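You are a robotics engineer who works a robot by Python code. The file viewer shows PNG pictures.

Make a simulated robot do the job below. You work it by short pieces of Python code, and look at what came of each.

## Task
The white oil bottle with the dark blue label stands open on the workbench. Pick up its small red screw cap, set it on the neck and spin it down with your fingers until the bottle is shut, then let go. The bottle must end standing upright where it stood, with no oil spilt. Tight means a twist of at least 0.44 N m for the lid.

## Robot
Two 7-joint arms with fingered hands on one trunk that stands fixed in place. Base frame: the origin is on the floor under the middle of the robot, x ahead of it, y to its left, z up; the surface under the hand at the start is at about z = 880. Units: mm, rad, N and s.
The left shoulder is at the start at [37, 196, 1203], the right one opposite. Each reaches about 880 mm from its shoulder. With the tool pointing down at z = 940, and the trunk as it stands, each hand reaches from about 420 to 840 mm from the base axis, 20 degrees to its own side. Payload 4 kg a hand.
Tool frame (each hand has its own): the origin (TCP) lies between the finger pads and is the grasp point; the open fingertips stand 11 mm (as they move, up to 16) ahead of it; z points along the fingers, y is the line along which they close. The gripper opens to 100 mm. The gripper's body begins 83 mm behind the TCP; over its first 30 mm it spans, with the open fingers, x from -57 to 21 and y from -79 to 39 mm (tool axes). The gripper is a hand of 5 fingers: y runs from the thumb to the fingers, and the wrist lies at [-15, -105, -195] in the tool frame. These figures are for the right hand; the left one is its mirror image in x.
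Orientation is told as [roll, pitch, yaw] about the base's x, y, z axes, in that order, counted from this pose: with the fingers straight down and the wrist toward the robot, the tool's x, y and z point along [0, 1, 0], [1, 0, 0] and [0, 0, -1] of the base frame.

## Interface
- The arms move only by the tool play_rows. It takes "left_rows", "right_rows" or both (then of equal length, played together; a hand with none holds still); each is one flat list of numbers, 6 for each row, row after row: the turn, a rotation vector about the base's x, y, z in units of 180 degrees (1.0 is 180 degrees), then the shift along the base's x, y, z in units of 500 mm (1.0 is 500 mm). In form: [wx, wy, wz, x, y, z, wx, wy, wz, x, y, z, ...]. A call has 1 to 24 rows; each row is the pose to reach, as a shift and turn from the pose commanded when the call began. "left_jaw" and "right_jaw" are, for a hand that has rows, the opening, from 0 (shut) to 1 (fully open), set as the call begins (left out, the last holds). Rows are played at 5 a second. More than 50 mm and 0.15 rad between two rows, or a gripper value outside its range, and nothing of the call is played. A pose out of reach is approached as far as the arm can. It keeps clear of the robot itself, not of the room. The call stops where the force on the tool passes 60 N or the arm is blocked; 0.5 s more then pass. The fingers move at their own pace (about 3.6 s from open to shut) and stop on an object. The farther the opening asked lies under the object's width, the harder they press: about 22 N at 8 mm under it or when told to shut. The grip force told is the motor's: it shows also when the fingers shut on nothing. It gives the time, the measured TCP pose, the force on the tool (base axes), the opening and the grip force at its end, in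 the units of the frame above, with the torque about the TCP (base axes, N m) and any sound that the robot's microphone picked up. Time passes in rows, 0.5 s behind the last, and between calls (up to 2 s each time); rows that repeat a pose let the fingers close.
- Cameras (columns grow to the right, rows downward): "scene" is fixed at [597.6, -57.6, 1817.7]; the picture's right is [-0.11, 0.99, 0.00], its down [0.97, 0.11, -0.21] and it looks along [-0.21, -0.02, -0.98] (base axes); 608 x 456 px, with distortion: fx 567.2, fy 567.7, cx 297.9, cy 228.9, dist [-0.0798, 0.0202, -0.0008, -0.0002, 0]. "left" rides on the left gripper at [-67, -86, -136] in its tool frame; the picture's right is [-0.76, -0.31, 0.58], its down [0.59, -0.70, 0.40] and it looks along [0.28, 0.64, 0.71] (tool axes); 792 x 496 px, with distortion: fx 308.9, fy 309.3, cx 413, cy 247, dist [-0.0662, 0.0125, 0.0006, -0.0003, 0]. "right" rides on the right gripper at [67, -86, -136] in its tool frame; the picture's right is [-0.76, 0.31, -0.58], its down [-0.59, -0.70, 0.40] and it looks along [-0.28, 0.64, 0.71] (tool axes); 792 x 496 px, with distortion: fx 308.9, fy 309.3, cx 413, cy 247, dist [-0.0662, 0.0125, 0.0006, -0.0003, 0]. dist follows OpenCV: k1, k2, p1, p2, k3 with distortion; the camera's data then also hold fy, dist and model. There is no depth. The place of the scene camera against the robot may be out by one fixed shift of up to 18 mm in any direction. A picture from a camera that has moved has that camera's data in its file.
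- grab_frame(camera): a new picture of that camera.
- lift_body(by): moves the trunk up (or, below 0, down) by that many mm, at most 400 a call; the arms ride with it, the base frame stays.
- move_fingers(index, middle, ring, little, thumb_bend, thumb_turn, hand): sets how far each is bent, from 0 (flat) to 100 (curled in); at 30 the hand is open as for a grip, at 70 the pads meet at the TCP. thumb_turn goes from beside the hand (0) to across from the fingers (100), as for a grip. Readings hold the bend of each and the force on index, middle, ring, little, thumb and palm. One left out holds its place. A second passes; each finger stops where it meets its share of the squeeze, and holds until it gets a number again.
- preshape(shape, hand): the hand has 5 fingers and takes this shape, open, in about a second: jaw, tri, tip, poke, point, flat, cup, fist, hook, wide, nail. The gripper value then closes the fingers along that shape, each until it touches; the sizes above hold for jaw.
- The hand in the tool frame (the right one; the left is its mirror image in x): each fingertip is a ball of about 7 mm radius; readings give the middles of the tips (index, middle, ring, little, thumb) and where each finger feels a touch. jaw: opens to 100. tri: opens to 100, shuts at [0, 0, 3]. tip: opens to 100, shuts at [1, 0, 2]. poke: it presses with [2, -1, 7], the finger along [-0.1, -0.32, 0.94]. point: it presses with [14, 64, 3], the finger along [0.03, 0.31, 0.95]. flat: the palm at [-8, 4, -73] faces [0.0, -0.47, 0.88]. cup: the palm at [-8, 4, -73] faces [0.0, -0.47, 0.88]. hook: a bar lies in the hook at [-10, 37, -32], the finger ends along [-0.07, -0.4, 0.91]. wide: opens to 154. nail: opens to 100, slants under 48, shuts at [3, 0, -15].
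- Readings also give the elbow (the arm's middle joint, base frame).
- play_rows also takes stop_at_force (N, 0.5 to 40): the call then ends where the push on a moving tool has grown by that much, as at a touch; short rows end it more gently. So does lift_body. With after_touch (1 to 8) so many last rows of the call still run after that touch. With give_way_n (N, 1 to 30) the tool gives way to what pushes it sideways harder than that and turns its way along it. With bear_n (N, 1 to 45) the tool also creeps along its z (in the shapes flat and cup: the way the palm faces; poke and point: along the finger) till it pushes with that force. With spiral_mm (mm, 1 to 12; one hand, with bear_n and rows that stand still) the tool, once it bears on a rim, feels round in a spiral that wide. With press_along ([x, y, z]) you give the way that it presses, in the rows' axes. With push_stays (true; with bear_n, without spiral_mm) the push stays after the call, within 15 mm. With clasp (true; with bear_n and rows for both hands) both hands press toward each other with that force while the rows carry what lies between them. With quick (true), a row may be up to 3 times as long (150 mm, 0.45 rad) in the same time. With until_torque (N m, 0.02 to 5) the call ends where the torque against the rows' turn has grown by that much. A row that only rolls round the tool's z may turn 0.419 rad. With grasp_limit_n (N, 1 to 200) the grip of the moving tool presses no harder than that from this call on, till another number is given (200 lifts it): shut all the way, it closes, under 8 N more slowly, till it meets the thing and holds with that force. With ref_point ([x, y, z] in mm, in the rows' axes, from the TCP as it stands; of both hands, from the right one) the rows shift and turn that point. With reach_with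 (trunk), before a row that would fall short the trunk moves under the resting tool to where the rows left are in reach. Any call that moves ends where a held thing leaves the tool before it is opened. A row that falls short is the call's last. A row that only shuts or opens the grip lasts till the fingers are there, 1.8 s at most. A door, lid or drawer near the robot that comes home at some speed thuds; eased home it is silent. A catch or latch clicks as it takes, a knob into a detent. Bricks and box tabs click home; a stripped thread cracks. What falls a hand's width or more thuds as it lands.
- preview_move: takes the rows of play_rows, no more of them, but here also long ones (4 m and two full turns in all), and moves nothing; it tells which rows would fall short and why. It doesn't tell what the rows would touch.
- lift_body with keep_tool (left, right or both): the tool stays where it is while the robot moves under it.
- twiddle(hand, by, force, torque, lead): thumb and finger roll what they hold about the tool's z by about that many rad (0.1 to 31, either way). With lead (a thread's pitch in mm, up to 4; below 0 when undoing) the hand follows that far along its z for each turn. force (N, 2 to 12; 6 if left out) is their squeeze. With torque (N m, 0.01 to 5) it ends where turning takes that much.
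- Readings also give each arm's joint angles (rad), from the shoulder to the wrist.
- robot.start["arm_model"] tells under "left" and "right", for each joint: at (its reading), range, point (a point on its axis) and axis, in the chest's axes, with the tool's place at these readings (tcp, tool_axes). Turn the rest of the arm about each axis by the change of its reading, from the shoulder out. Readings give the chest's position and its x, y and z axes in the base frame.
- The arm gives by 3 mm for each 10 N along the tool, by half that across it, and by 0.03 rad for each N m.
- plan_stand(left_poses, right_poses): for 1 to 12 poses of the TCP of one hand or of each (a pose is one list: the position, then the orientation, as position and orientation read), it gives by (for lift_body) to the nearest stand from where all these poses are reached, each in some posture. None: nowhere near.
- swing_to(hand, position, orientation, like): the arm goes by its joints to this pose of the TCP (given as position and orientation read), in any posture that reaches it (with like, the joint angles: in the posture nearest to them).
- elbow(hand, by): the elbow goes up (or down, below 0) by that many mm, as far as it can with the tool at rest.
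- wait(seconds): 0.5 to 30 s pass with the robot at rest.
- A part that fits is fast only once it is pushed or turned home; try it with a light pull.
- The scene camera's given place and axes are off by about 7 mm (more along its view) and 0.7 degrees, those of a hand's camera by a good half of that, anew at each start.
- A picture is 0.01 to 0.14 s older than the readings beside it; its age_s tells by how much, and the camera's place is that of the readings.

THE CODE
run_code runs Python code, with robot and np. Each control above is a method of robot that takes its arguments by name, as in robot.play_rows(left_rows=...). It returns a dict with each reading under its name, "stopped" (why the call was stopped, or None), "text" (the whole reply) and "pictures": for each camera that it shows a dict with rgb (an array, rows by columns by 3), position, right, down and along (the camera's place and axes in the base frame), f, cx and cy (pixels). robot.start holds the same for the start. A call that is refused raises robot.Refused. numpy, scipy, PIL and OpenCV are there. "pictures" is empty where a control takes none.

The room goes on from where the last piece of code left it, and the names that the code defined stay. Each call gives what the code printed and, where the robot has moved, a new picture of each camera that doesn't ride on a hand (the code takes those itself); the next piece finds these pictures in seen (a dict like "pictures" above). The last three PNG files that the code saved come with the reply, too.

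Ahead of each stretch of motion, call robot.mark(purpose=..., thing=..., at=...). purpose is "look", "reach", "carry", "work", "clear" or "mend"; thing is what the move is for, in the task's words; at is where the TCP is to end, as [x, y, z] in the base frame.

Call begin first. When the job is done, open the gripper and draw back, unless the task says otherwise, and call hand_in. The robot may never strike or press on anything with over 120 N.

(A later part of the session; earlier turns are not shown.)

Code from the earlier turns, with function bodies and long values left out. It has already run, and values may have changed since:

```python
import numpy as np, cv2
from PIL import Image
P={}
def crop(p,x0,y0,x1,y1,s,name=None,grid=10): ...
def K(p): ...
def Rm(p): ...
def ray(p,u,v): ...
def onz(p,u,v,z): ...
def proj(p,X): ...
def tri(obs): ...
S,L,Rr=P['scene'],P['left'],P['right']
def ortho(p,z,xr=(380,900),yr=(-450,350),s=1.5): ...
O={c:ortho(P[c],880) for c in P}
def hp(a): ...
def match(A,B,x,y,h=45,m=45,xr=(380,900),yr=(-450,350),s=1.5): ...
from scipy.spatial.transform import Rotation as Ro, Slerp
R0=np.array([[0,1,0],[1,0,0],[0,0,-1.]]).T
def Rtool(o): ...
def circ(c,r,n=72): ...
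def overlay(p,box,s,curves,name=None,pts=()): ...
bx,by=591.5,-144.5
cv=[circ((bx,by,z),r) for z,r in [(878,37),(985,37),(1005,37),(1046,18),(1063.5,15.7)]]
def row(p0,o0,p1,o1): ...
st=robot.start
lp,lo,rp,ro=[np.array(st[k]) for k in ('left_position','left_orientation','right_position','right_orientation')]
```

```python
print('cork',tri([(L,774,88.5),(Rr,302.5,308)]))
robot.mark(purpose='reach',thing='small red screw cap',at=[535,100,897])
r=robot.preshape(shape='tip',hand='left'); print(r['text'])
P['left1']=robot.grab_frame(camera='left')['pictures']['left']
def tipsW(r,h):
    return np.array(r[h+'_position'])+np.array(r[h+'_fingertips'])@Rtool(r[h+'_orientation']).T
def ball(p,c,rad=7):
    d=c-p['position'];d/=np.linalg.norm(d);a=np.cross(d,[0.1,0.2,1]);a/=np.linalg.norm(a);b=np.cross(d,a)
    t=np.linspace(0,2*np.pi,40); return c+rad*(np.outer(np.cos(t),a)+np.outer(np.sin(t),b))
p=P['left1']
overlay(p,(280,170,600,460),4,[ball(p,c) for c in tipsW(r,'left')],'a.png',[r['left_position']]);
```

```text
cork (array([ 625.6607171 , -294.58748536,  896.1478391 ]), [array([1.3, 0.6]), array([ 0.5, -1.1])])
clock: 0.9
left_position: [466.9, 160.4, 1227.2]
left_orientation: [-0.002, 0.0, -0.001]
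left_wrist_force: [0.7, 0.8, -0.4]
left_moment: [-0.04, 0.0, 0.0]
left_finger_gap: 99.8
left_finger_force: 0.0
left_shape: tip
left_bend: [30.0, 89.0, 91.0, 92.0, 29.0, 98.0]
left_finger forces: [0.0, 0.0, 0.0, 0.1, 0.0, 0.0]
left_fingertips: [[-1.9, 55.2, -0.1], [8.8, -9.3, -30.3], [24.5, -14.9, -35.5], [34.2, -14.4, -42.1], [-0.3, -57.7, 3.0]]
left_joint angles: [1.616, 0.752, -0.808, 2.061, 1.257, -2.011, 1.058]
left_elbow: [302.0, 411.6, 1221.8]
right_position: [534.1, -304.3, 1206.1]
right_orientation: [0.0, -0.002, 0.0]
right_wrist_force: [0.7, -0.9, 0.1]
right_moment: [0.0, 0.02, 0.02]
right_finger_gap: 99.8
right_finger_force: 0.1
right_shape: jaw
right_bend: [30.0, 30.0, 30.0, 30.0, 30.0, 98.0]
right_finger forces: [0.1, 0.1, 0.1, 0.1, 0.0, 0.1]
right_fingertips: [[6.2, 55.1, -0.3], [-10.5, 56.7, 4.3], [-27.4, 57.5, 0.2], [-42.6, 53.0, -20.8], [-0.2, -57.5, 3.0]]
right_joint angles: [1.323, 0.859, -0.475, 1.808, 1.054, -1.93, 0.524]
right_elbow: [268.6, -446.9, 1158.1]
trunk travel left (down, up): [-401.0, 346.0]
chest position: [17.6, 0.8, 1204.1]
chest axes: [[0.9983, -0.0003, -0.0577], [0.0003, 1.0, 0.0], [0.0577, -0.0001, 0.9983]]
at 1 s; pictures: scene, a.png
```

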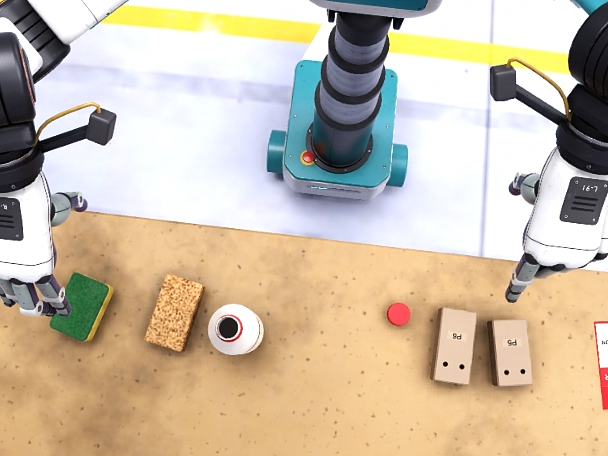

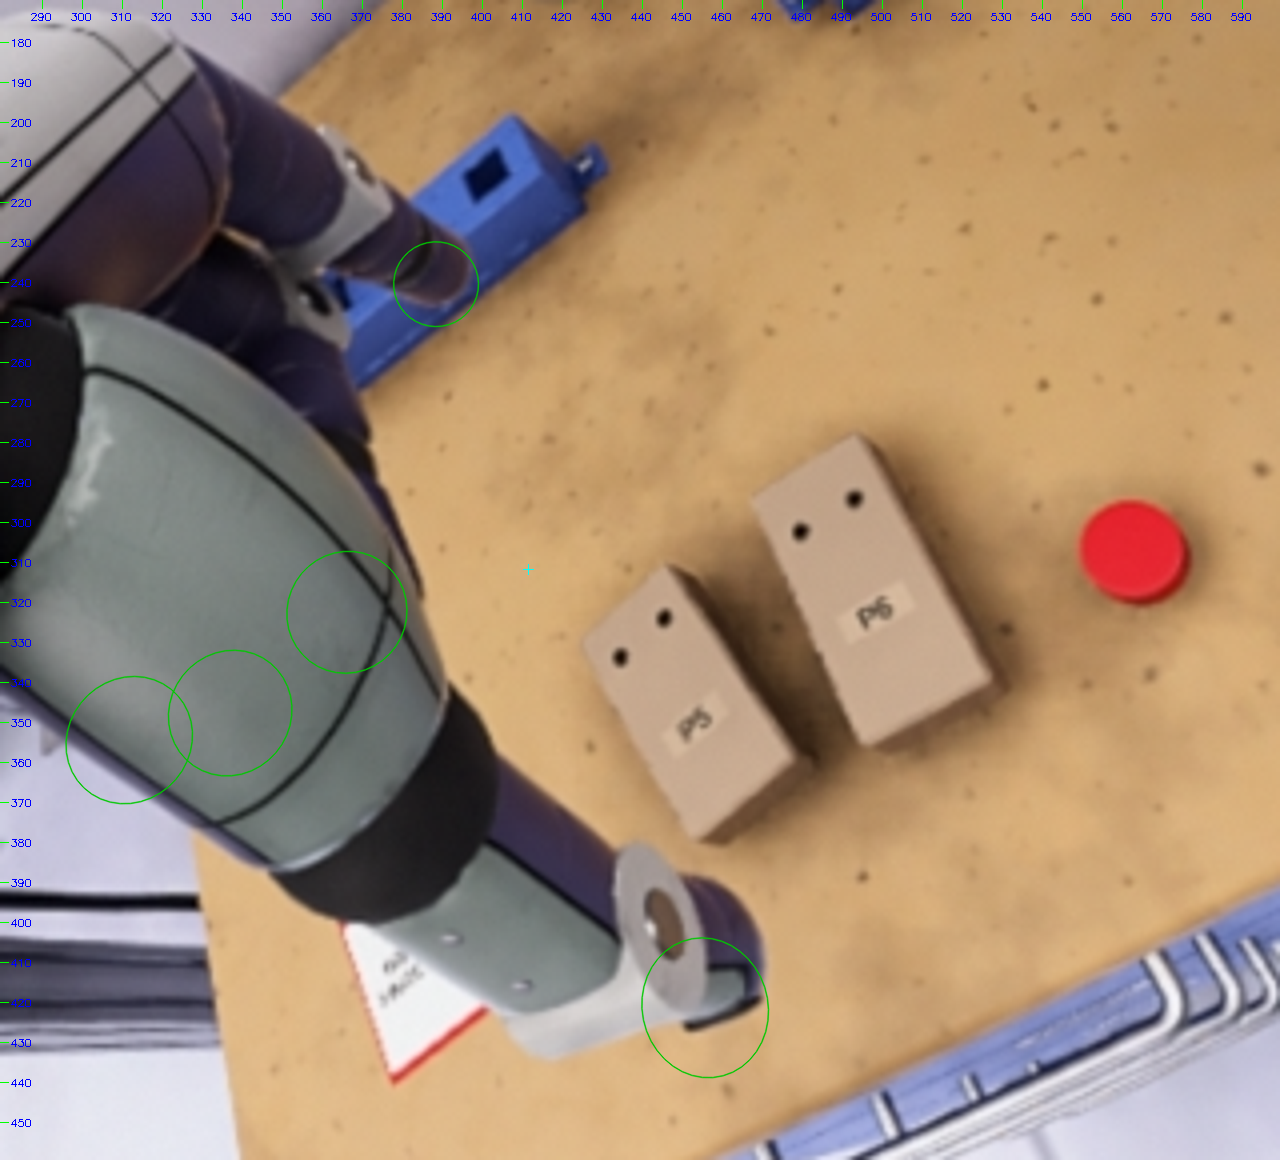

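```python
from scipy.interpolate import CubicSpline
def bez(pts,t):
    pts=[np.array(q,float) for q in pts]
    while len(pts)>1: pts=[a*(1-t)+b*t for a,b in zip(pts,pts[1:])]
    return pts[0]
def ease(t): return 0.35*t+0.65*(3*t*t-2*t**3)
def path(p0,o0,ctrl,o1,n,rot_end=1.0):
    w=(Ro.from_euler('xyz',o1)*Ro.from_euler('xyz',o0).inv()).as_rotvec()
    rows=[]
    for i in range(1,n+1):
        t=ease(i/n); tr=ease(min(1,i/n/rot_end))
        rows.append(list(w*tr/np.pi)+list((bez([p0]+list(ctrl),t)-p0)/500))
    A=np.vstack([np.zeros(6),rows]);d=np.diff(A,axis=0)
    assert np.linalg.norm(d[:,:3],axis=1).max()*np.pi<0.15 and np.linalg.norm(d[:,3:],axis=1).max()*500<50,(np.linalg.norm(d[:,:3],axis=1).max()*np.pi,np.linalg.norm(d[:,3:],axis=1).max()*500)
    return [float(v) for v in np.ravel(rows)]
def pose(r,h): return np.array(r[h+'_position']),np.array(r[h+'_orientation'])
views=[('left',P['left'],pose(robot.start,'left')),('right',P['right'],pose(robot.start,'right'))]
def snap(h):
    g=robot.grab_frame(camera=h); p=g['pictures'][h]; views.append((h,p,pose(r,h))); return p
YL=-0.6; YR=-0.6
zR=Rtool([np.pi/2,0,YR])[:,2]; print(zR)
preR=np.array([590,-145,980])-85*zR
lrows=path(*pose(r,'left'),[[534,100,1080],[534,100,950]],[0,0,YL],17)
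rrows=path(*pose(r,'right'),[preR-70*zR+[0,0,40],preR],[np.pi/2,0,YR],17)
pv=robot.preview_move(left_rows=lrows,right_rows=rrows);print(pv['text'])
if 'every row is in reach' in pv['text']:
    robot.mark(purpose='reach',thing='small red screw cap (left hand) and white oil bottle (right hand)',at=[534,100,950])
    r=robot.play_rows(left_rows=lrows,right_rows=rrows,left_jaw=0.6,right_jaw=1.0);print(r['text'])
    pl=snap('left');pr=snap('right')
    crop(pl,0,0,792,496,2,'a.png',50);crop(pr,0,0,792,496,2,'b.png',50)
```

```text
[ 5.64642473e-01  8.25335615e-01 -2.22044605e-16]
every row is in reach
left fingertips at the last pose, as now bent (base frame): [[579.0, 68.0, 951.0], [530.0, 113.0, 981.0], [535.0, 128.0, 986.0], [542.0, 137.0, 993.0], [486.0, 133.0, 948.0]]
right fingertips at the last pose, as now bent (base frame): [[588.0, -246.0, 986.0], [592.0, -244.0, 969.0], [590.0, -247.0, 952.0], [575.0, -262.0, 937.0], [496.0, -180.0, 980.0]]
clock: 4.8
left_position: [532.5, 100.3, 949.9]
left_orientation: [0.001, 0.005, -0.6]
left_wrist_force: [0.6, -0.1, 0.9]
left_moment: [0.03, -0.04, 0.01]
left_finger_gap: 60.6
left_finger_force: 0.1
left_shape: tip
left_bend: [45.0, 91.0, 94.0, 96.0, 46.0, 100.0]
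left_finger forces: [0.1, 0.0, 0.0, 0.1, 0.1, 0.0]
left_fingertips: [[-0.3, 36.5, 3.7], [8.8, -11.5, -32.5], [23.7, -17.0, -41.8], [34.1, -16.1, -48.3], [-0.1, -37.7, 3.2]]
left_joint angles: [1.199, 0.826, -1.204, 1.944, 1.028, -1.138, 0.492]
left_elbow: [275.0, 432.1, 1108.3]
right_position: [544.1, -216.8, 979.7]
right_orientation: [1.573, 0.001, -0.596]
right_wrist_force: [-0.8, -0.1, -1.2]
right_moment: [-0.01, -0.02, 0.02]
right_finger_gap: 99.8
right_finger_force: 0.0
right_shape: jaw
right_bend: [30.0, 30.0, 30.0, 30.0, 30.0, 98.0]
right_finger forces: [0.1, 0.1, 0.0, 0.0, 0.1, 0.0]
right_fingertips: [[6.2, 55.1, -0.3], [-10.5, 56.7, 4.3], [-27.4, 57.5, 0.2], [-42.6, 53.0, -20.8], [-0.2, -57.5, 3.0]]
right_joint angles: [-0.04, 0.51, 0.014, 1.993, 0.984, -0.304, 1.138]
right_elbow: [39.0, -364.6, 902.2]
left joints allow a turn about the tool's z of: [3.316, -2.443]
right joints allow a turn about the tool's z of: [2.443, -6.283]
trunk travel left (down, up): [-401.0, 346.0]
chest position: [17.0, -0.6, 1204.4]
chest axes: [[0.9984, -0.0002, -0.0574], [0.0002, 1.0, 0.0002], [0.0574, -0.0002, 0.9984]]
at 5 s; pictures: scene, a.png, b.png
```

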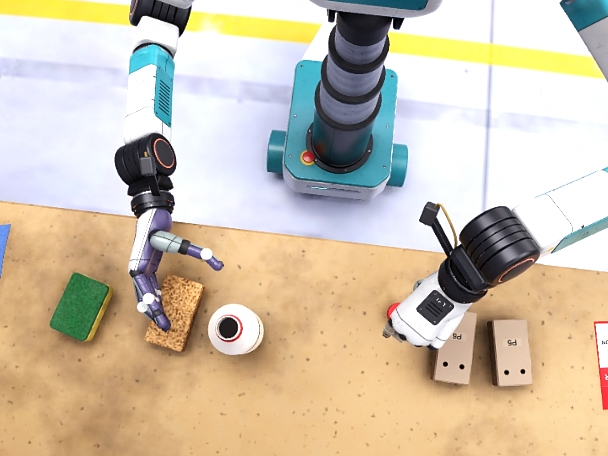

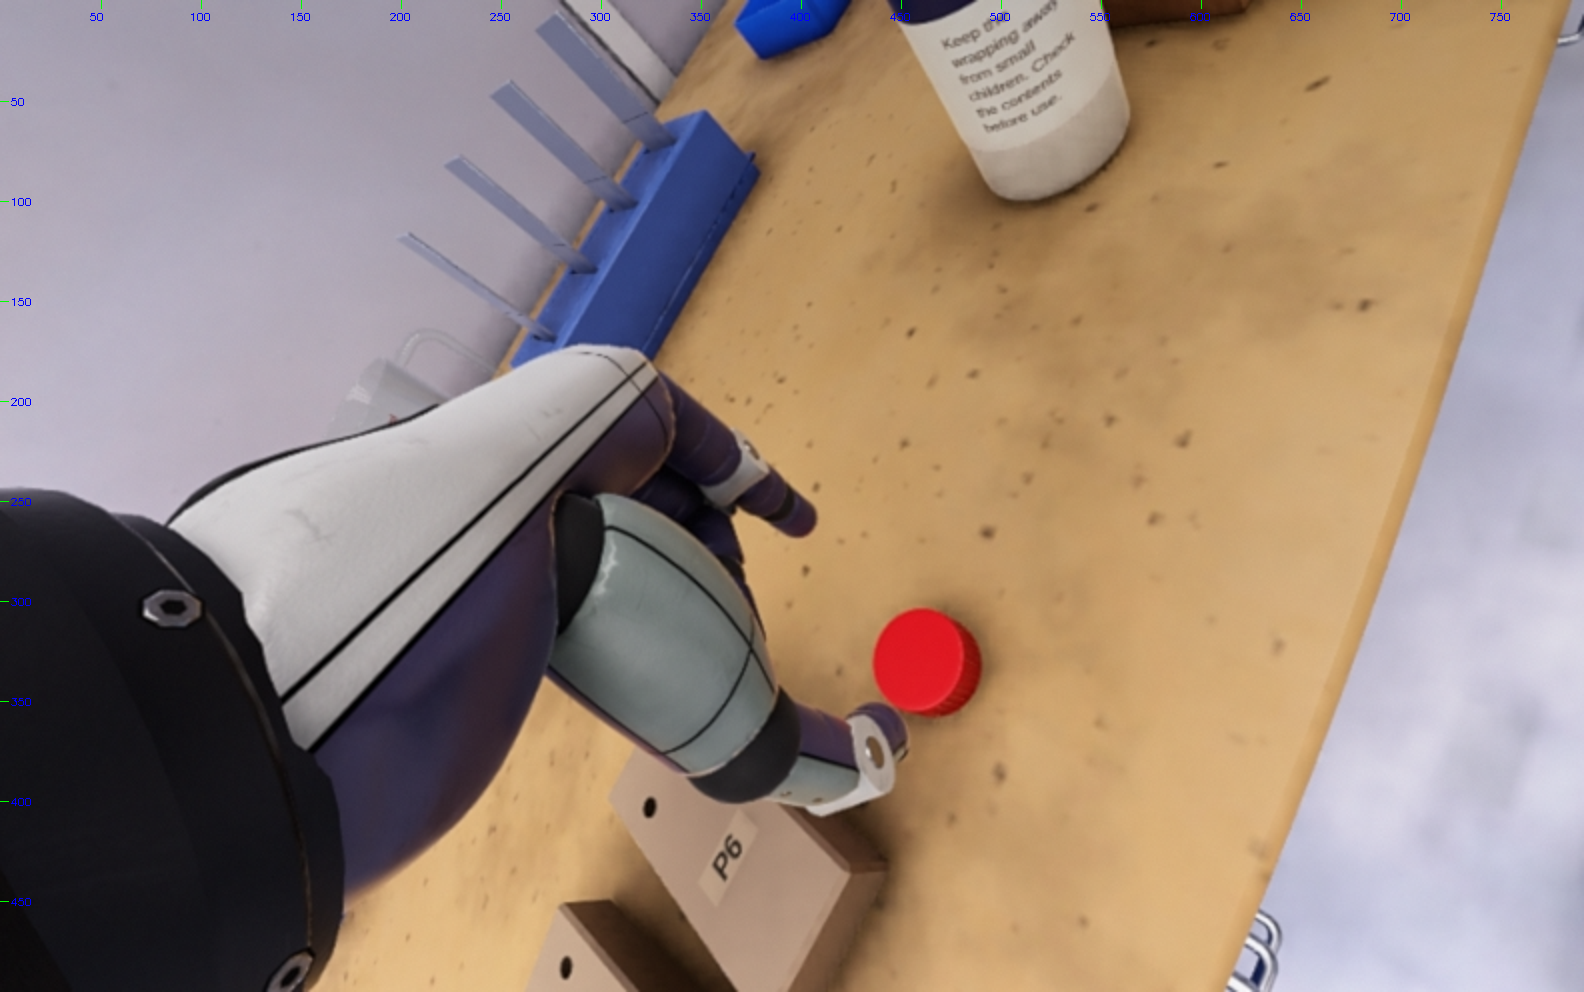

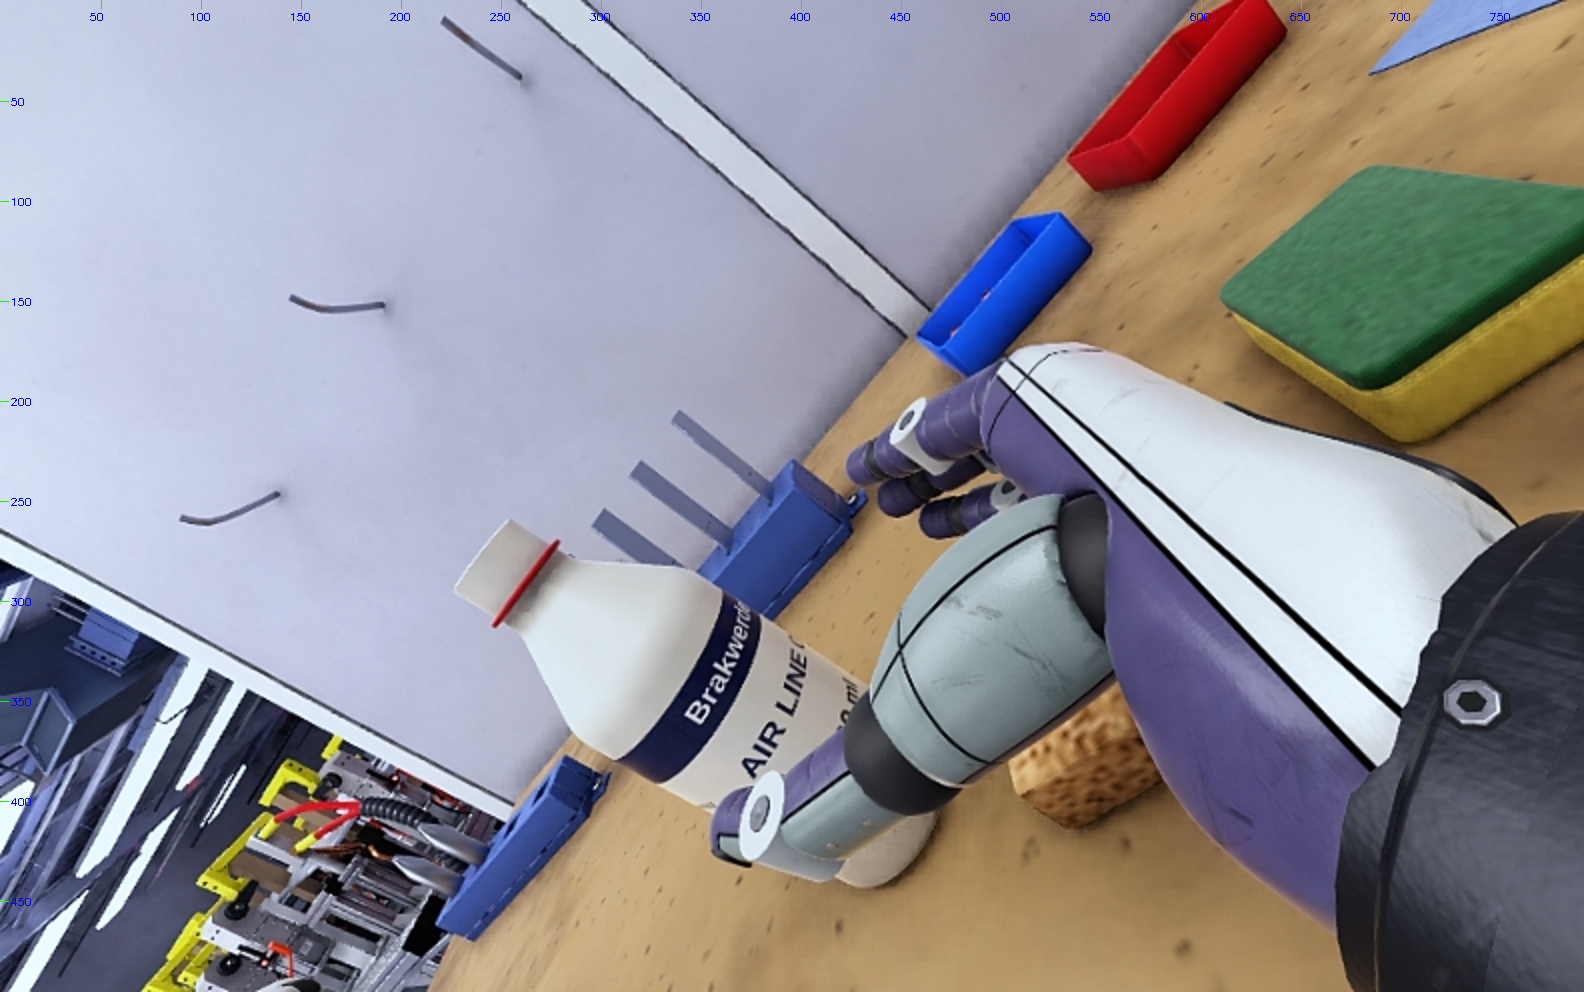

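```python
from scipy.optimize import least_squares
XR=(380,900);YRg=(-550,350);SS=2.0
def hp2(a):
    g=np.log(cv2.cvtColor(a,cv2.COLOR_RGB2GRAY).astype('f4')+5); return cv2.GaussianBlur(g,(0,0),2.5)-cv2.GaussianBlur(g,(0,0),10)
def tmask(a):
    h=cv2.cvtColor(cv2.GaussianBlur(a,(0,0),2),cv2.COLOR_RGB2HSV)
    m=((h[...,0]>11)&(h[...,0]<24)&(h[...,1]>55)&(h[...,2]>85)).astype('u1')
    m=cv2.morphologyEx(m,cv2.MORPH_CLOSE,np.ones((13,13),'u1'))
    return cv2.erode(m,np.ones((25,25),'u1'))
def tracks(ps,z,m=40,h=36):
    Os=[ortho(p,z,XR,YRg,SS) for p in ps];H=[hp2(o) for o in Os];M=[tmask(o) for o in Os]
    out=[]
    for i in range(h+m,H[0].shape[0]-h-m,50):
      for j in range(h+m,H[0].shape[1]-h-m,50):
        x=XR[1]-i/SS;y=YRg[1]-j/SS
        if 490<x<680 and -330<y<-190: continue
        ok=[k for k in range(len(ps)) if M[k][i-h:i+h,j-h:j+h].min()>0]
        if len(ok)<2: continue
        k0=ok[0];T=H[k0][i-h:i+h+1,j-h:j+h+1]
        tr=[(k0,proj(ps[k0],[x,y,z])[0])]
        for k in ok[1:]:
            R_=cv2.matchTemplate(H[k][i-h-m:i+h+m+1,j-h-m:j+h+m+1],T,cv2.TM_CCOEFF_NORMED);_,mx,_,l=cv2.minMaxLoc(R_)
            if mx<0.8 or min(l)==0 or max(l)==2*m: continue
            a,b=l
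            dx=0.5*(R_[b,a-1]-R_[b,a+1])/(R_[b,a-1]-2*mx+R_[b,a+1]);dy=0.5*(R_[b-1,a]-R_[b+1,a])/(R_[b-1,a]-2*mx+R_[b+1,a])
            tr.append((k,proj(ps[k],[x-(b+dy-m)/SS,y-(a+dx-m)/SS,z])[0]))
        if len(tr)>1: out.append(((x,y),tr))
    return out
def corr(p,d):
    q=dict(p);R_=Rm(p);q['position']=p['position']+R_.T@d[:3]
    R2=Ro.from_rotvec(d[3:]).as_matrix()@R_
    u,_,vt=np.linalg.svd(R2);R2=u@vt
    q['right'],q['down'],q['along']=R2;return q
def nrm(p,uv): return np.append(cv2.undistortPointsIter(np.array([[uv]],float),K(p),np.array(p['dist']),None,None,(3,50,1e-9))[0,0],1) if hasattr(cv2,'undistortPointsIter') else np.append(cv2.undistortPoints(np.array([[uv]],float),K(p),np.array(p['dist']))[0,0],1)
def BA(V,T,extra=()):
    idx={'left':0,'right':1,'scene':2};n=len(V)
    ob=[(ti,k,nrm(V[k][1],uv)) for ti,(xy,tr) in enumerate(T) for k,uv in tr]
    ti=np.array([o[0] for o in ob]);kk=np.array([o[1] for o in ob]);nn=np.array([o[2] for o in ob])
    ff=np.array([V[k][1]['f'] for k in kk])
    def cams(x): return [corr(v[1],x[idx[v[0]]*6:idx[v[0]]*6+6]+x[19+6*k:25+6*k]) for k,v in enumerate(V)]
    sig=np.array(([3]*3+[0.005]*3)*2+[12]*3+[0.01]*3+[6]+([0.6]*3+[0.0015]*3)*n)
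    def res(y):
        x=y*sig;C=cams(x);z=880+x[18]
        Rs=np.array([Rm(c) for c in C])[kk];os=np.array([c['position'] for c in C])[kk]
        d=np.einsum('nij,ni->nj',Rs,nn);t=(z-os[:,2])/d[:,2];X=os+d*t[:,None]
        J=(Rs[:,:2,:2]-nn[:,:2,None]*Rs[:,2:3,:2])*(ff/t)[:,None,None]
        W=np.einsum('nij,nik->njk',J,J);A=np.zeros((len(T),2,2));b=np.zeros((len(T),2))
        np.add.at(A,ti,W);np.add.at(b,ti,np.einsum('nij,nj->ni',W,X[:,:2]))
        m=np.linalg.solve(A,b[...,None])[...,0]
        e=np.einsum('nij,nj->ni',J,X[:,:2]-m[ti]).ravel()/0.4
        ex=[]
        for tr in extra:
            Xp=tri([(C[k],*uv) for k,uv in tr])[0]
            for k,uv in tr: ex+=list((proj(C[k],Xp)[0]-uv)/0.7)
        return np.concatenate([e,ex,y])
    s=least_squares(res,np.zeros(len(sig)),loss='soft_l1',f_scale=2)
    x=s.x*sig;sd=np.sqrt(np.diag(np.linalg.inv(s.jac.T@s.jac)))*sig
    np.set_printoptions(suppress=True,precision=4,linewidth=150)
    print('rms px',np.sqrt(np.mean(s.fun[:2*len(ob)]**2))*0.4,'obs per view',np.bincount(kk))
    for h,i in idx.items(): print(h,x[i*6:i*6+6],sd[i*6:i*6+6])
    print('z',880+x[18],sd[18]);print(x[19:].reshape(-1,6))
    return x,cams(x)
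V=views+[('scene',S,None)]
T=tracks([v[1] for v in V],878)
xc,C=BA(V,T)
print('cap',tri([(C[0],562.2,306.5),(C[2],459.5,328),(C[4],399,313)]))
print('neck',tri([(C[0],704.8,75.7),(C[1],198,199.3),(C[4],227,327),(C[3],240.5,276.3)]))
```

```text
rms px 0.13580542124050993 obs per view [219 220 122  47 194]
left [ 1.4704 -1.603  -2.833   0.0022  0.0004 -0.0014] [0.8812 1.0697 1.3125 0.0015 0.0014 0.0016]
right [-0.5471 -0.1192  1.8071 -0.0031  0.0017 -0.0066] [1.1438 0.8674 1.2843 0.0013 0.0017 0.0015]
scene [ 6.5386 12.5886 20.0511  0.0032  0.0029  0.004 ] [2.0626 2.7101 2.236  0.003  0.0026 0.0022]
z 879.655016488098 1.3050710049386165
[[-0.0782 -0.0294 -0.1978  0.0004 -0.0001 -0.0001]
 [-0.0089 -0.0493 -0.0079 -0.      0.001  -0.    ]
 [ 0.136  -0.0326  0.0929 -0.0002  0.0002 -0.    ]
 [-0.013   0.0445  0.0773 -0.0002 -0.0008 -0.0005]
 [ 0.0158  0.0279  0.0385  0.0001  0.0001  0.0001]]
cap (array([533.6554,  99.7103, 895.5029]), [array([0.3, 0.3]), array([-1. ,  0.5]), array([-0.3,  0. ])])
neck (array([ 589.9182, -144.5029, 1067.5676]), [array([-0.4,  0. ]), array([-0.1, -0.3]), array([-0.3, -0.4]), array([0.3, 0.1])])
at 5 s; pictures: none, as the robot has not moved
```

```python
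def redmask(p):
    a=p['rgb'].astype('f4');return (a[...,0]-a[...,1])/(a[...,0]+a[...,1]+10)
from skimage import measure
```

```text
Traceback (most recent call last):
  File "code9", line 4, in <module>
    from skimage import measure
ModuleNotFoundError: No module named 'skimage'
at 5 s; pictures: none, as the robot has not moved
```

```python
a=overlay(C[2],(380,240,510,400),7,[circ((533.5,99.2,895.5),17.5),circ((533.5,99.2,879.7),17.5)]+[ball(C[2],c) for c in tipsW(r,'left')[[0,4]]],'a.png',[r['left_position']])
bx,by=589.9,-144.5
cv=[circ((bx,by,z),r_) for z,r_ in [(880,35.5),(985,35.5),(1000,35.5),(1047,18),(1067.5,15.2)]]
overlay(C[3],(210,210,500,460),4,cv+[ball(C[3],c) for c in tipsW(r,'right')],'b.png');
```

```text
at 5 s; pictures: a.png, b.png
```

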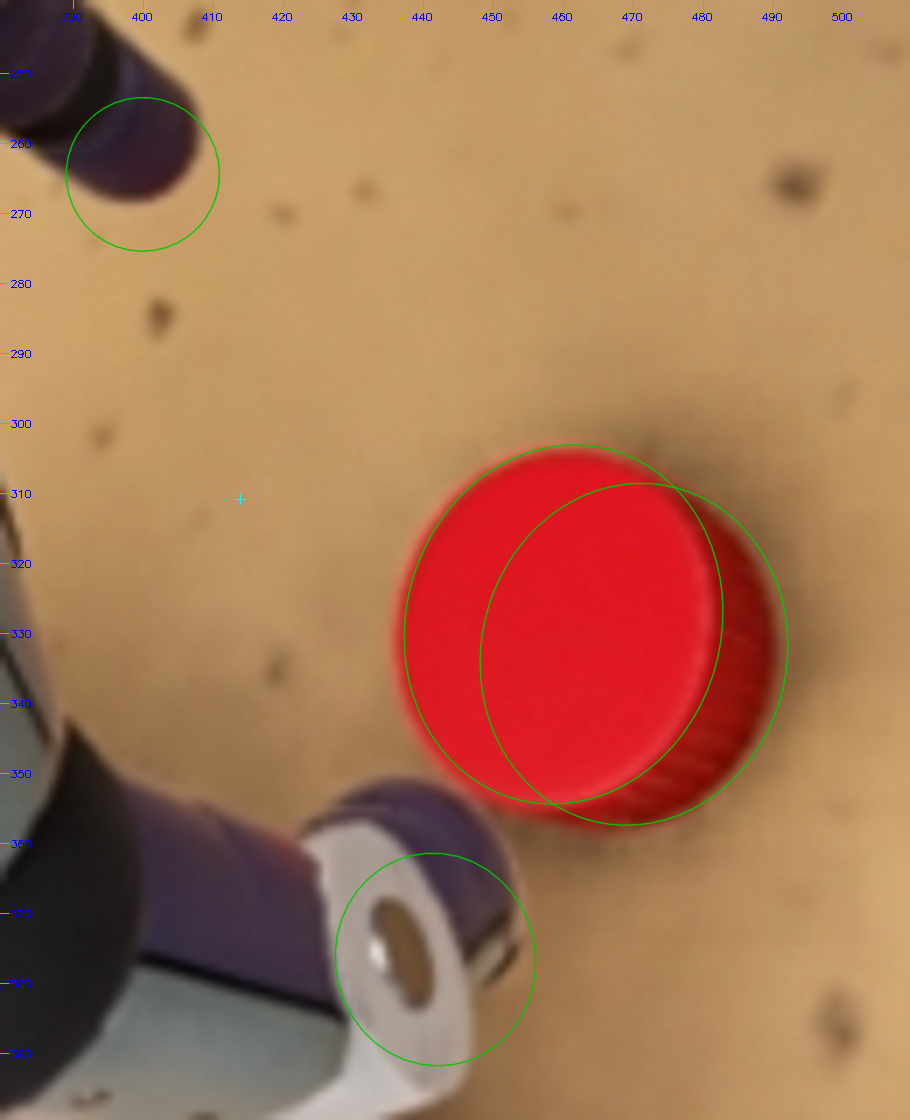

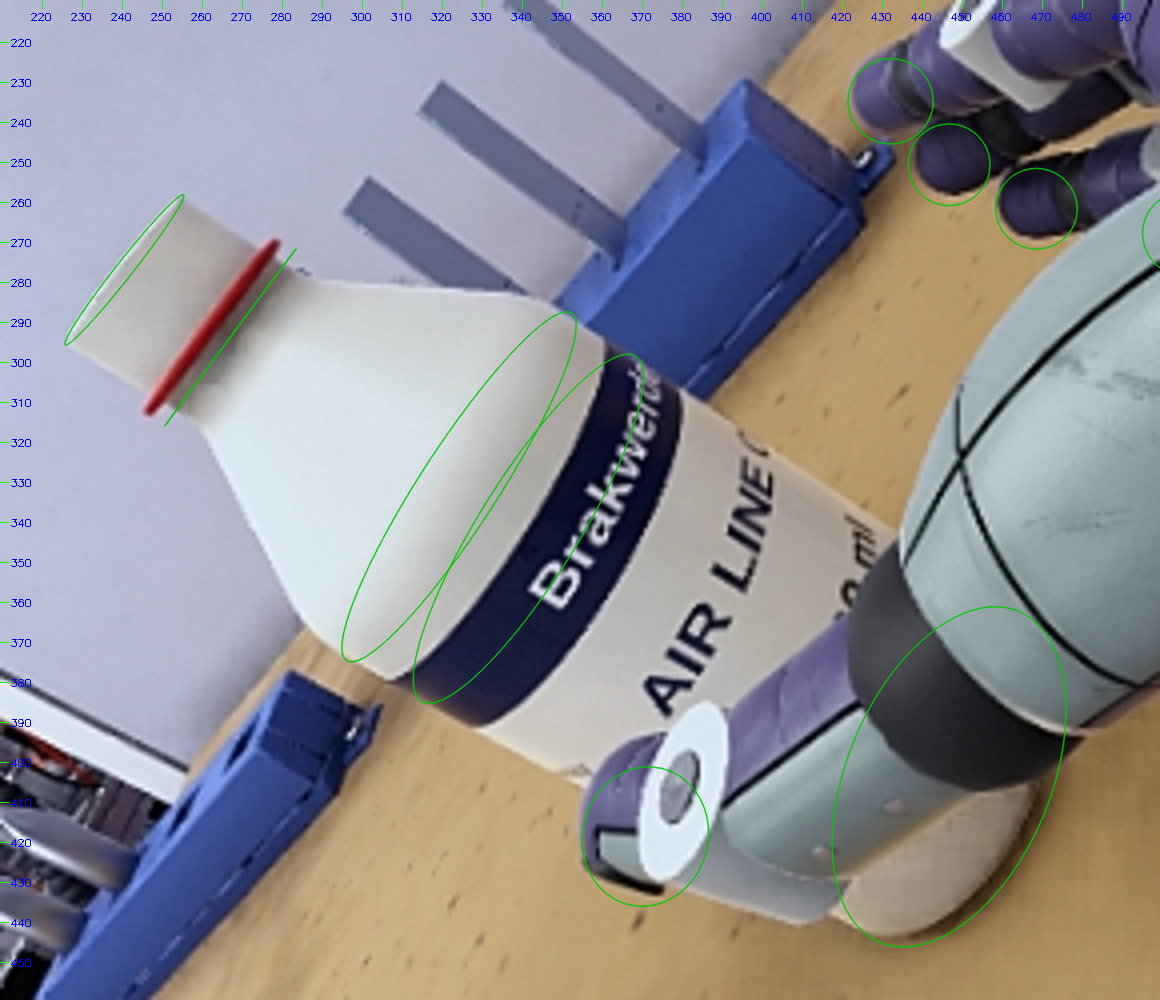

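```python
for h,p,(pp,oo) in views:
    Rt=Rtool(oo);print(h,Rt.T@(p['position']-pp),(Rm(p)@Rt).round(4).tolist())
# mirrored comparison of the two hands at the start
A=cv2.cvtColor(P['left']['rgb'],cv2.COLOR_RGB2GRAY)
B=cv2.warpAffine(P['right']['rgb'],np.array([[-1,0,826.],[0,1,0]]),(792,496))
pm=dict(P['left']);pm['rgb']=B
tw=tipsW(robot.start,'left')
a=overlay(P['left'],(250,160,490,450),3,[ball(P['left'],c) for c in tw]);b=overlay(pm,(250,160,490,450),3,[ball(P['left'],c) for c in tw])
Image.fromarray(np.hstack([a,b])).save('a.png')
Sc=corr(seen['scene'],xc[12:18])
a=overlay(Sc,(370,290,440,360),10,[ball(Sc,c) for c in tipsW(r,'left')[[0,4]]]);b=overlay(Sc,(135,240,235,340),7,[ball(Sc,c) for c in tipsW(r,'right')[[0,4]]])
Image.fromarray(np.hstack([a,b])).save('b.png')
```

```text
left [ -69.5533  -83.8308 -134.6612] [[-0.7568, -0.3071, 0.577], [0.5889, -0.7035, 0.3978], [0.2837, 0.6408, 0.7133]]
right [  65.9     -83.525  -137.5673] [[-0.7571, 0.3094, -0.5753], [-0.5888, -0.7045, 0.3962], [-0.2827, 0.6387, 0.7157]]
left [ -66.3718  -83.3669 -135.1513] [[-0.7575, -0.3076, 0.576], [0.5885, -0.7037, 0.3981], [0.2829, 0.6405, 0.714]]
right [  67.4142  -86.2611 -136.2529] [[-0.7576, 0.3087, -0.575], [-0.5896, -0.7017, 0.3999], [-0.2801, 0.642, 0.7136]]
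at 5 s; pictures: a.png, b.png
```

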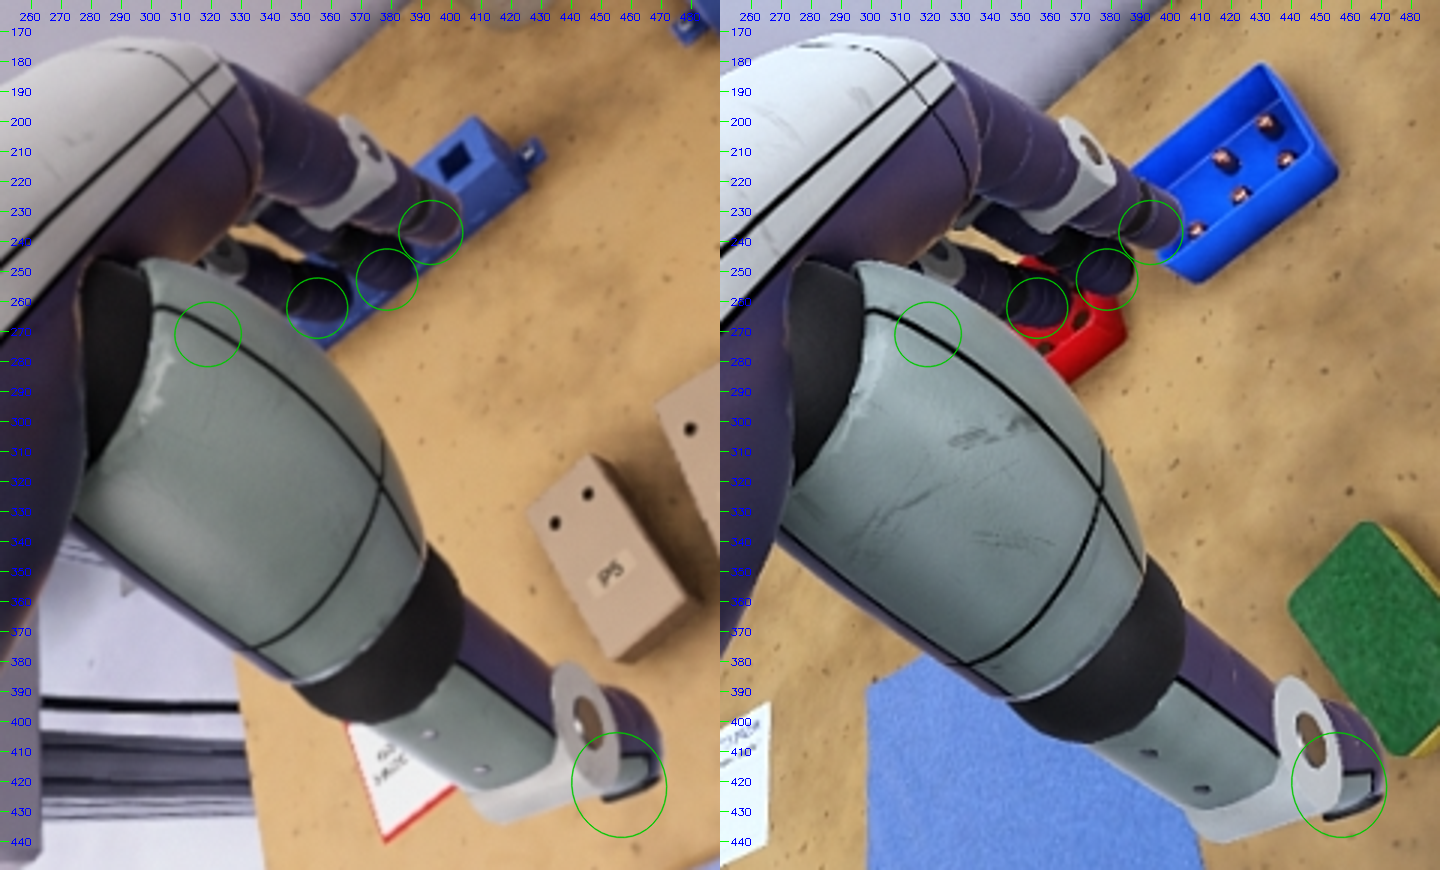

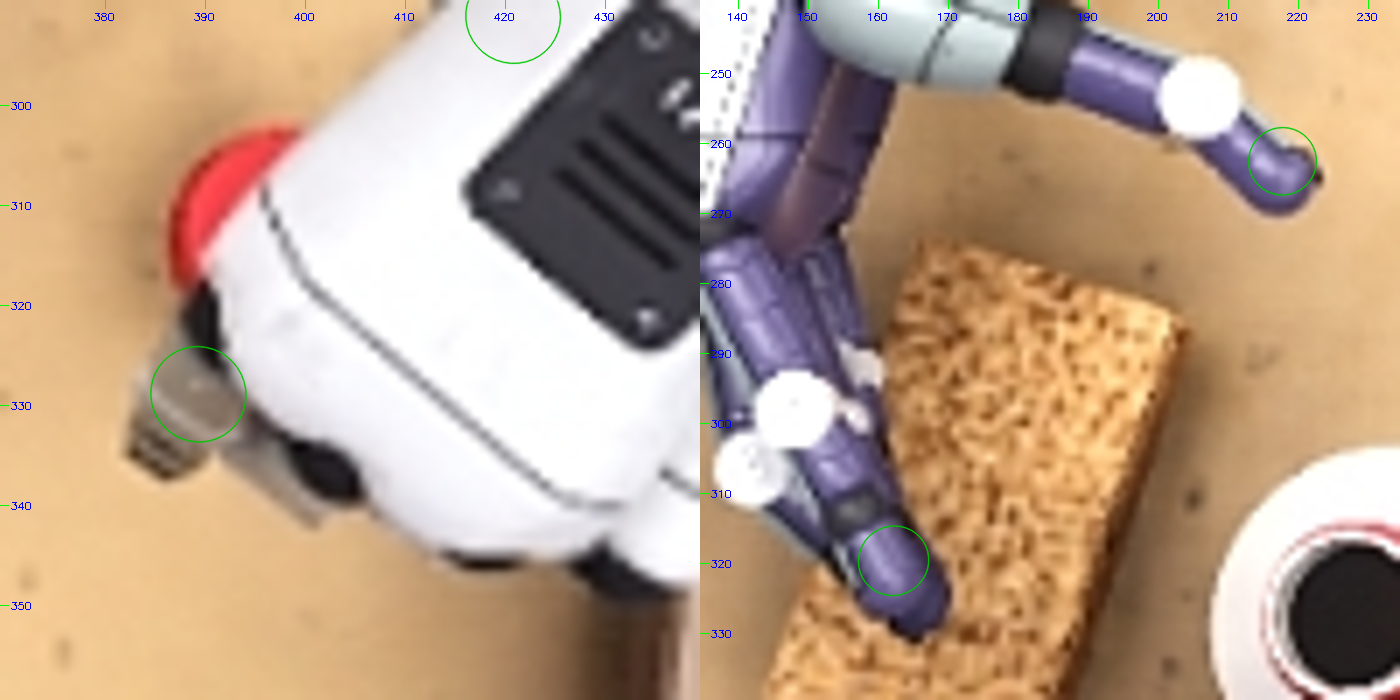

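```python
AX=np.array([[-0.7572,-0.3082,0.5758],[0.5889,-0.7034,0.398],[0.2823,0.6405,0.7141]]);u_,_,vt=np.linalg.svd(AX);AX=u_@vt
MOUNT={'left':(np.array([-67,-86,-136.]),AX),'right':(np.array([67,-86,-136.]),np.diag([-1,1,1])@AX@np.diag([-1,1,1]))}
def toolcam(h,d=np.zeros(6),p=None):
    q=dict(p if p is not None else P[h]);q['position']=MOUNT[h][0];q['right'],q['down'],q['along']=MOUNT[h][1];return corr(q,d)
def avgview(v):
    h,p,ps=v
    if ps is None: return v
    Rt=Rm(p).T@MOUNT[h][1];q=dict(p);q['position']=0.5*(p['position']+ps[0]+Rt@MOUNT[h][0]);return (h,q,ps)
# mirror matches
Bg=cv2.cvtColor(B,cv2.COLOR_RGB2GRAY);mm=[]
for (u,v) in [(377,320),(445,401),(372,209),(322,182),(86,304),(331,375),(461,417),(410,416),(302,262),(141,353),(156,374),(399,381)]:
    h=8;m=55 if u<200 else 14
    R_=cv2.matchTemplate(Bg[v-h-m:v+h+m+1,max(0,u-h-m):u+h+m+1],A[v-h:v+h+1,u-h:u+h+1],cv2.TM_CCOEFF_NORMED);_,mx,_,l=cv2.minMaxLoc(R_)
    u2=max(0,u-h-m)+l[0]+h;v2=v-m+l[1];print((u,v),(u2,v2),round(mx,2))
    if mx>0.75 and abs(u2-u)<10: mm.append(((u,v),(826-u2,v2)))
mm.append(((86.3,303.7),(736.5,351.3)))
tipobs=[('left',[-6,54.8,-0.3],(393.5,232)),('left',[10.6,56.3,4],(378.7,247.5)),('left',[-0.3,36.5,3.7],(398.3,258.5)),('left',[-1.9,55.2,-0.1],(387.8,236)),('right',[6.2,55.1,-0.3],(432,233.3)),('right',[-10.5,56.7,4.3],(447.5,249))]
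def BA2(V,T,y0=None):
    idx={'left':0,'right':1,'scene':2};n=len(V)
    ob=[(ti,k,nrm(V[k][1],uv)) for ti,(xy,tr) in enumerate(T) for k,uv in tr]
    ti=np.array([o[0] for o in ob]);kk=np.array([o[1] for o in ob]);nn=np.array([o[2] for o in ob])
    ff=np.array([V[k][1]['f'] for k in kk])
    def cams(x): return [corr(v[1],x[idx[v[0]]*6:idx[v[0]]*6+6]+x[19+6*k:25+6*k]) for k,v in enumerate(V)]
    sig=np.array(([2.5]*3+[0.005]*3)*2+[12]*3+[0.01]*3+[4]+([0.8]*3+[0.0015]*3)*n)
    def res(y):
        x=y*sig;C=cams(x);z=880+x[18]
        Rs=np.array([Rm(c) for c in C])[kk];os=np.array([c['position'] for c in C])[kk]
        d=np.einsum('nij,ni->nj',Rs,nn);t=(z-os[:,2])/d[:,2];X=os+d*t[:,None]
        J=(Rs[:,:2,:2]-nn[:,:2,None]*Rs[:,2:3,:2])*(ff/t)[:,None,None]
        W=np.einsum('nij,nik->njk',J,J);A=np.zeros((len(T),2,2));b=np.zeros((len(T),2))
        np.add.at(A,ti,W);np.add.at(b,ti,np.einsum('nij,nj->ni',W,X[:,:2]))
        m=np.linalg.solve(A,b[...,None])[...,0]
        e=np.einsum('nij,nj->ni',J,X[:,:2]-m[ti]).ravel()/0.4
        tc={'left':toolcam('left',x[:6]),'right':toolcam('right',x[6:12])};ex=[]
        for h,X_,uv in tipobs: ex+=list((proj(tc[h],X_)[0]-uv)/2.0)
        q=dict(tc['right']);Mx=np.array([-1,1,1.])
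        for a,b_ in mm:
            d1=ray(tc['left'],*a);d2=ray(q,*b_)*Mx;bl=q['position']*Mx-tc['left']['position']
            nv=np.cross(bl,d1);ex.append(309*d2@nv/(np.linalg.norm(nv)+0.05)/0.8)
        return np.concatenate([e,ex,y])
    s=least_squares(res,np.zeros(len(sig)) if y0 is None else y0/sig,loss='soft_l1',f_scale=2)
    x=s.x*sig;sd=np.sqrt(np.diag(np.linalg.inv(s.jac.T@s.jac)))*sig
    print('cost',s.cost,'rms px',np.sqrt(np.mean(s.fun[:2*len(ob)]**2))*0.4,'extra',s.fun[2*len(ob):-len(sig)].round(1))
    for h,i in idx.items(): print(h,x[i*6:i*6+6],sd[i*6:i*6+6])
    print('z',880+x[18],sd[18]);print(x[19:].reshape(-1,6))
    return x,cams(x)
V2=[avgview(v) for v in V]
y0=xc.copy();y0[1]=1;y0[7]=-1
xc2,C2=BA2(V2,T,y0)
cap=tri([(C2[0],562.2,306.5),(C2[2],459.2,329),(C2[4],399,313)]);print('cap',cap)
neck=tri([(C2[0],704.8,75.7),(C2[1],198,199.3),(C2[4],227,327),(C2[3],240.5,276.3)]);print('neck',neck)
def intool(h,Cw,X,x):
    tc=toolcam(h,x[:6] if h=='left' else x[6:12]);return tc['position']+Rm(tc).T@Rm(Cw)@(X-Cw['position'])
print('cap in left tool',intool('left',C2[2],cap[0],xc2))
print('bottle in right tool',intool('right',C2[3],np.append(neck[0][:2],980),xc2))
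```

```text
(377, 320) (377, 324) 0.9
(445, 401) (446, 407) 0.94
(372, 209) (372, 210) 0.89
(322, 182) (321, 181) 0.86
(86, 304) (90, 351) 0.68
(331, 375) (329, 381) 0.96
(461, 417) (462, 423) 0.91
(410, 416) (410, 423) 0.8
(302, 262) (300, 263) 0.97
(141, 353) (127, 359) 0.96
(156, 374) (141, 382) 0.98
(399, 381) (399, 387) 0.97
cost 91.2913223050688 rms px 0.13656981668487098 extra [ 0.  -0.2  0.2 -0.1  0.1  0.2  0.6 -0.5  0.1  0.2 -0.4  0.2  0.1 -0.6 -0.5 -0.1  2.1 -0.7  0.6  1.3  0.5 -0.2]
left [ 1.7046  0.8271 -1.4873  0.0015  0.0009 -0.0015] [0.5073 0.5717 1.1827 0.0012 0.0011 0.0014]
right [-1.1111 -0.075  -1.0389 -0.0029  0.0017 -0.0068] [0.6202 0.668  1.2159 0.0013 0.0012 0.0013]
scene [ 9.9429 10.5844 19.0048  0.0036  0.0045  0.0033] [2.0256 2.6858 2.0857 0.003  0.0025 0.0019]
z 878.401104374943 1.1746994796966357
[[-0.2997 -0.3699 -1.4344 -0.0001 -0.0007  0.0002]
 [ 0.1194 -0.2168  1.0754  0.0003  0.0002  0.0002]
 [ 0.3829 -0.2403 -1.1198 -0.0002 -0.0002 -0.0002]
 [ 0.2626  1.2275  0.9248 -0.     -0.0016 -0.0005]
 [ 0.0408  0.0431  0.0663  0.0001  0.0001  0.0001]]
cap (array([531.9438, 102.0557, 893.9779]), [array([0.2, 0.4]), array([-0.7, -0.1]), array([-0.2,  0.1])])
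neck (array([ 588.1989, -143.0254, 1066.955 ]), [array([-0.5, -0.2]), array([-0.1, -0.3]), array([-0.4, -0.3]), array([0.1, 0.7])])
cap in left tool [ 1.529  -1.8427 56.1822]
bottle in right tool [ 1.0356 -5.0614 85.0793]
at 5 s; pictures: none, as the robot has not moved
```

```python
def rel(d,n,w=(0,0,0),ctrl=None):
    rows=[]
    for i in range(1,n+1):
        t=ease(i/n);q=np.array(d,float)*t if ctrl is None else bez([np.zeros(3)]+list(ctrl)+[d],t)
        rows+=list(np.array(w,float)*t/np.pi)+list(q/500)
    return [float(v) for v in rows]
def brief(r):
    print('\n'.join(l for l in r['text'].split('\n') if not any(k in l for k in ('chest','trunk travel','_elbow','joint angles'))))
RtR=Rtool(r['right_orientation'])
dR=RtR@np.array([0,-3.8,87]);dR[2]=0
dL=np.array([-0.2,1.5,-57.5])
robot.mark(purpose='reach',thing='small red screw cap (left hand) and white oil bottle (right hand)',at=[float(v) for v in np.array(r['left_position'])+dL])
r=robot.play_rows(left_rows=rel(dL,7),right_rows=rel(dR,7,ctrl=[RtR@np.array([0,-3.8,44])]));brief(r)
pl=snap('left');pr=snap('right')
tl=toolcam('left',xc2[:6],pl);trr=toolcam('right',xc2[6:12],pr)
overlay(tl,(350,230,490,400),6,[circ((0,0,-2),17.5),circ((0,0,13.7),17.5)]+[ball(tl,np.array(c)) for c in np.array(r['left_fingertips'])[[0,4]]],'a.png')
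crop(pr,0,0,792,496,2,'b.png',50);
```

```text
clock: 6.7
left_position: [534.5, 101.1, 891.5]
left_orientation: [-0.001, 0.005, -0.6]
left_wrist_force: [0.3, -0.3, 0.1]
left_moment: [0.02, 0.03, -0.01]
left_finger_gap: 60.6
left_finger_force: 0.1
left_shape: tip
left_bend: [45.0, 91.0, 94.0, 96.0, 46.0, 100.0]
left_finger forces: [0.0, 0.0, 0.0, 0.1, 0.4, 0.0]
left_fingertips: [[-0.3, 36.5, 3.7], [8.8, -11.5, -32.5], [23.7, -17.0, -41.8], [34.1, -16.1, -48.3], [-0.1, -37.7, 3.2]]
right_position: [587.8, -141.4, 981.2]
right_orientation: [1.572, 0.0, -0.595]
right_wrist_force: [-0.7, -0.5, 0.8]
right_moment: [0.01, 0.04, 0.02]
right_finger_gap: 99.8
right_finger_force: 0.0
right_shape: jaw
right_bend: [30.0, 30.0, 30.0, 30.0, 30.0, 98.0]
right_finger forces: [0.1, 0.1, 0.0, 0.0, 0.1, 0.1]
right_fingertips: [[6.2, 55.1, -0.3], [-10.5, 56.7, 4.3], [-27.4, 57.5, 0.2], [-42.6, 53.0, -20.8], [-0.2, -57.5, 3.0]]
left joints allow a turn about the tool's z of: [3.142, -2.618]
right joints allow a turn about the tool's z of: [2.443, -6.283]
at 7 s; pictures: scene, a.png, b.png
```

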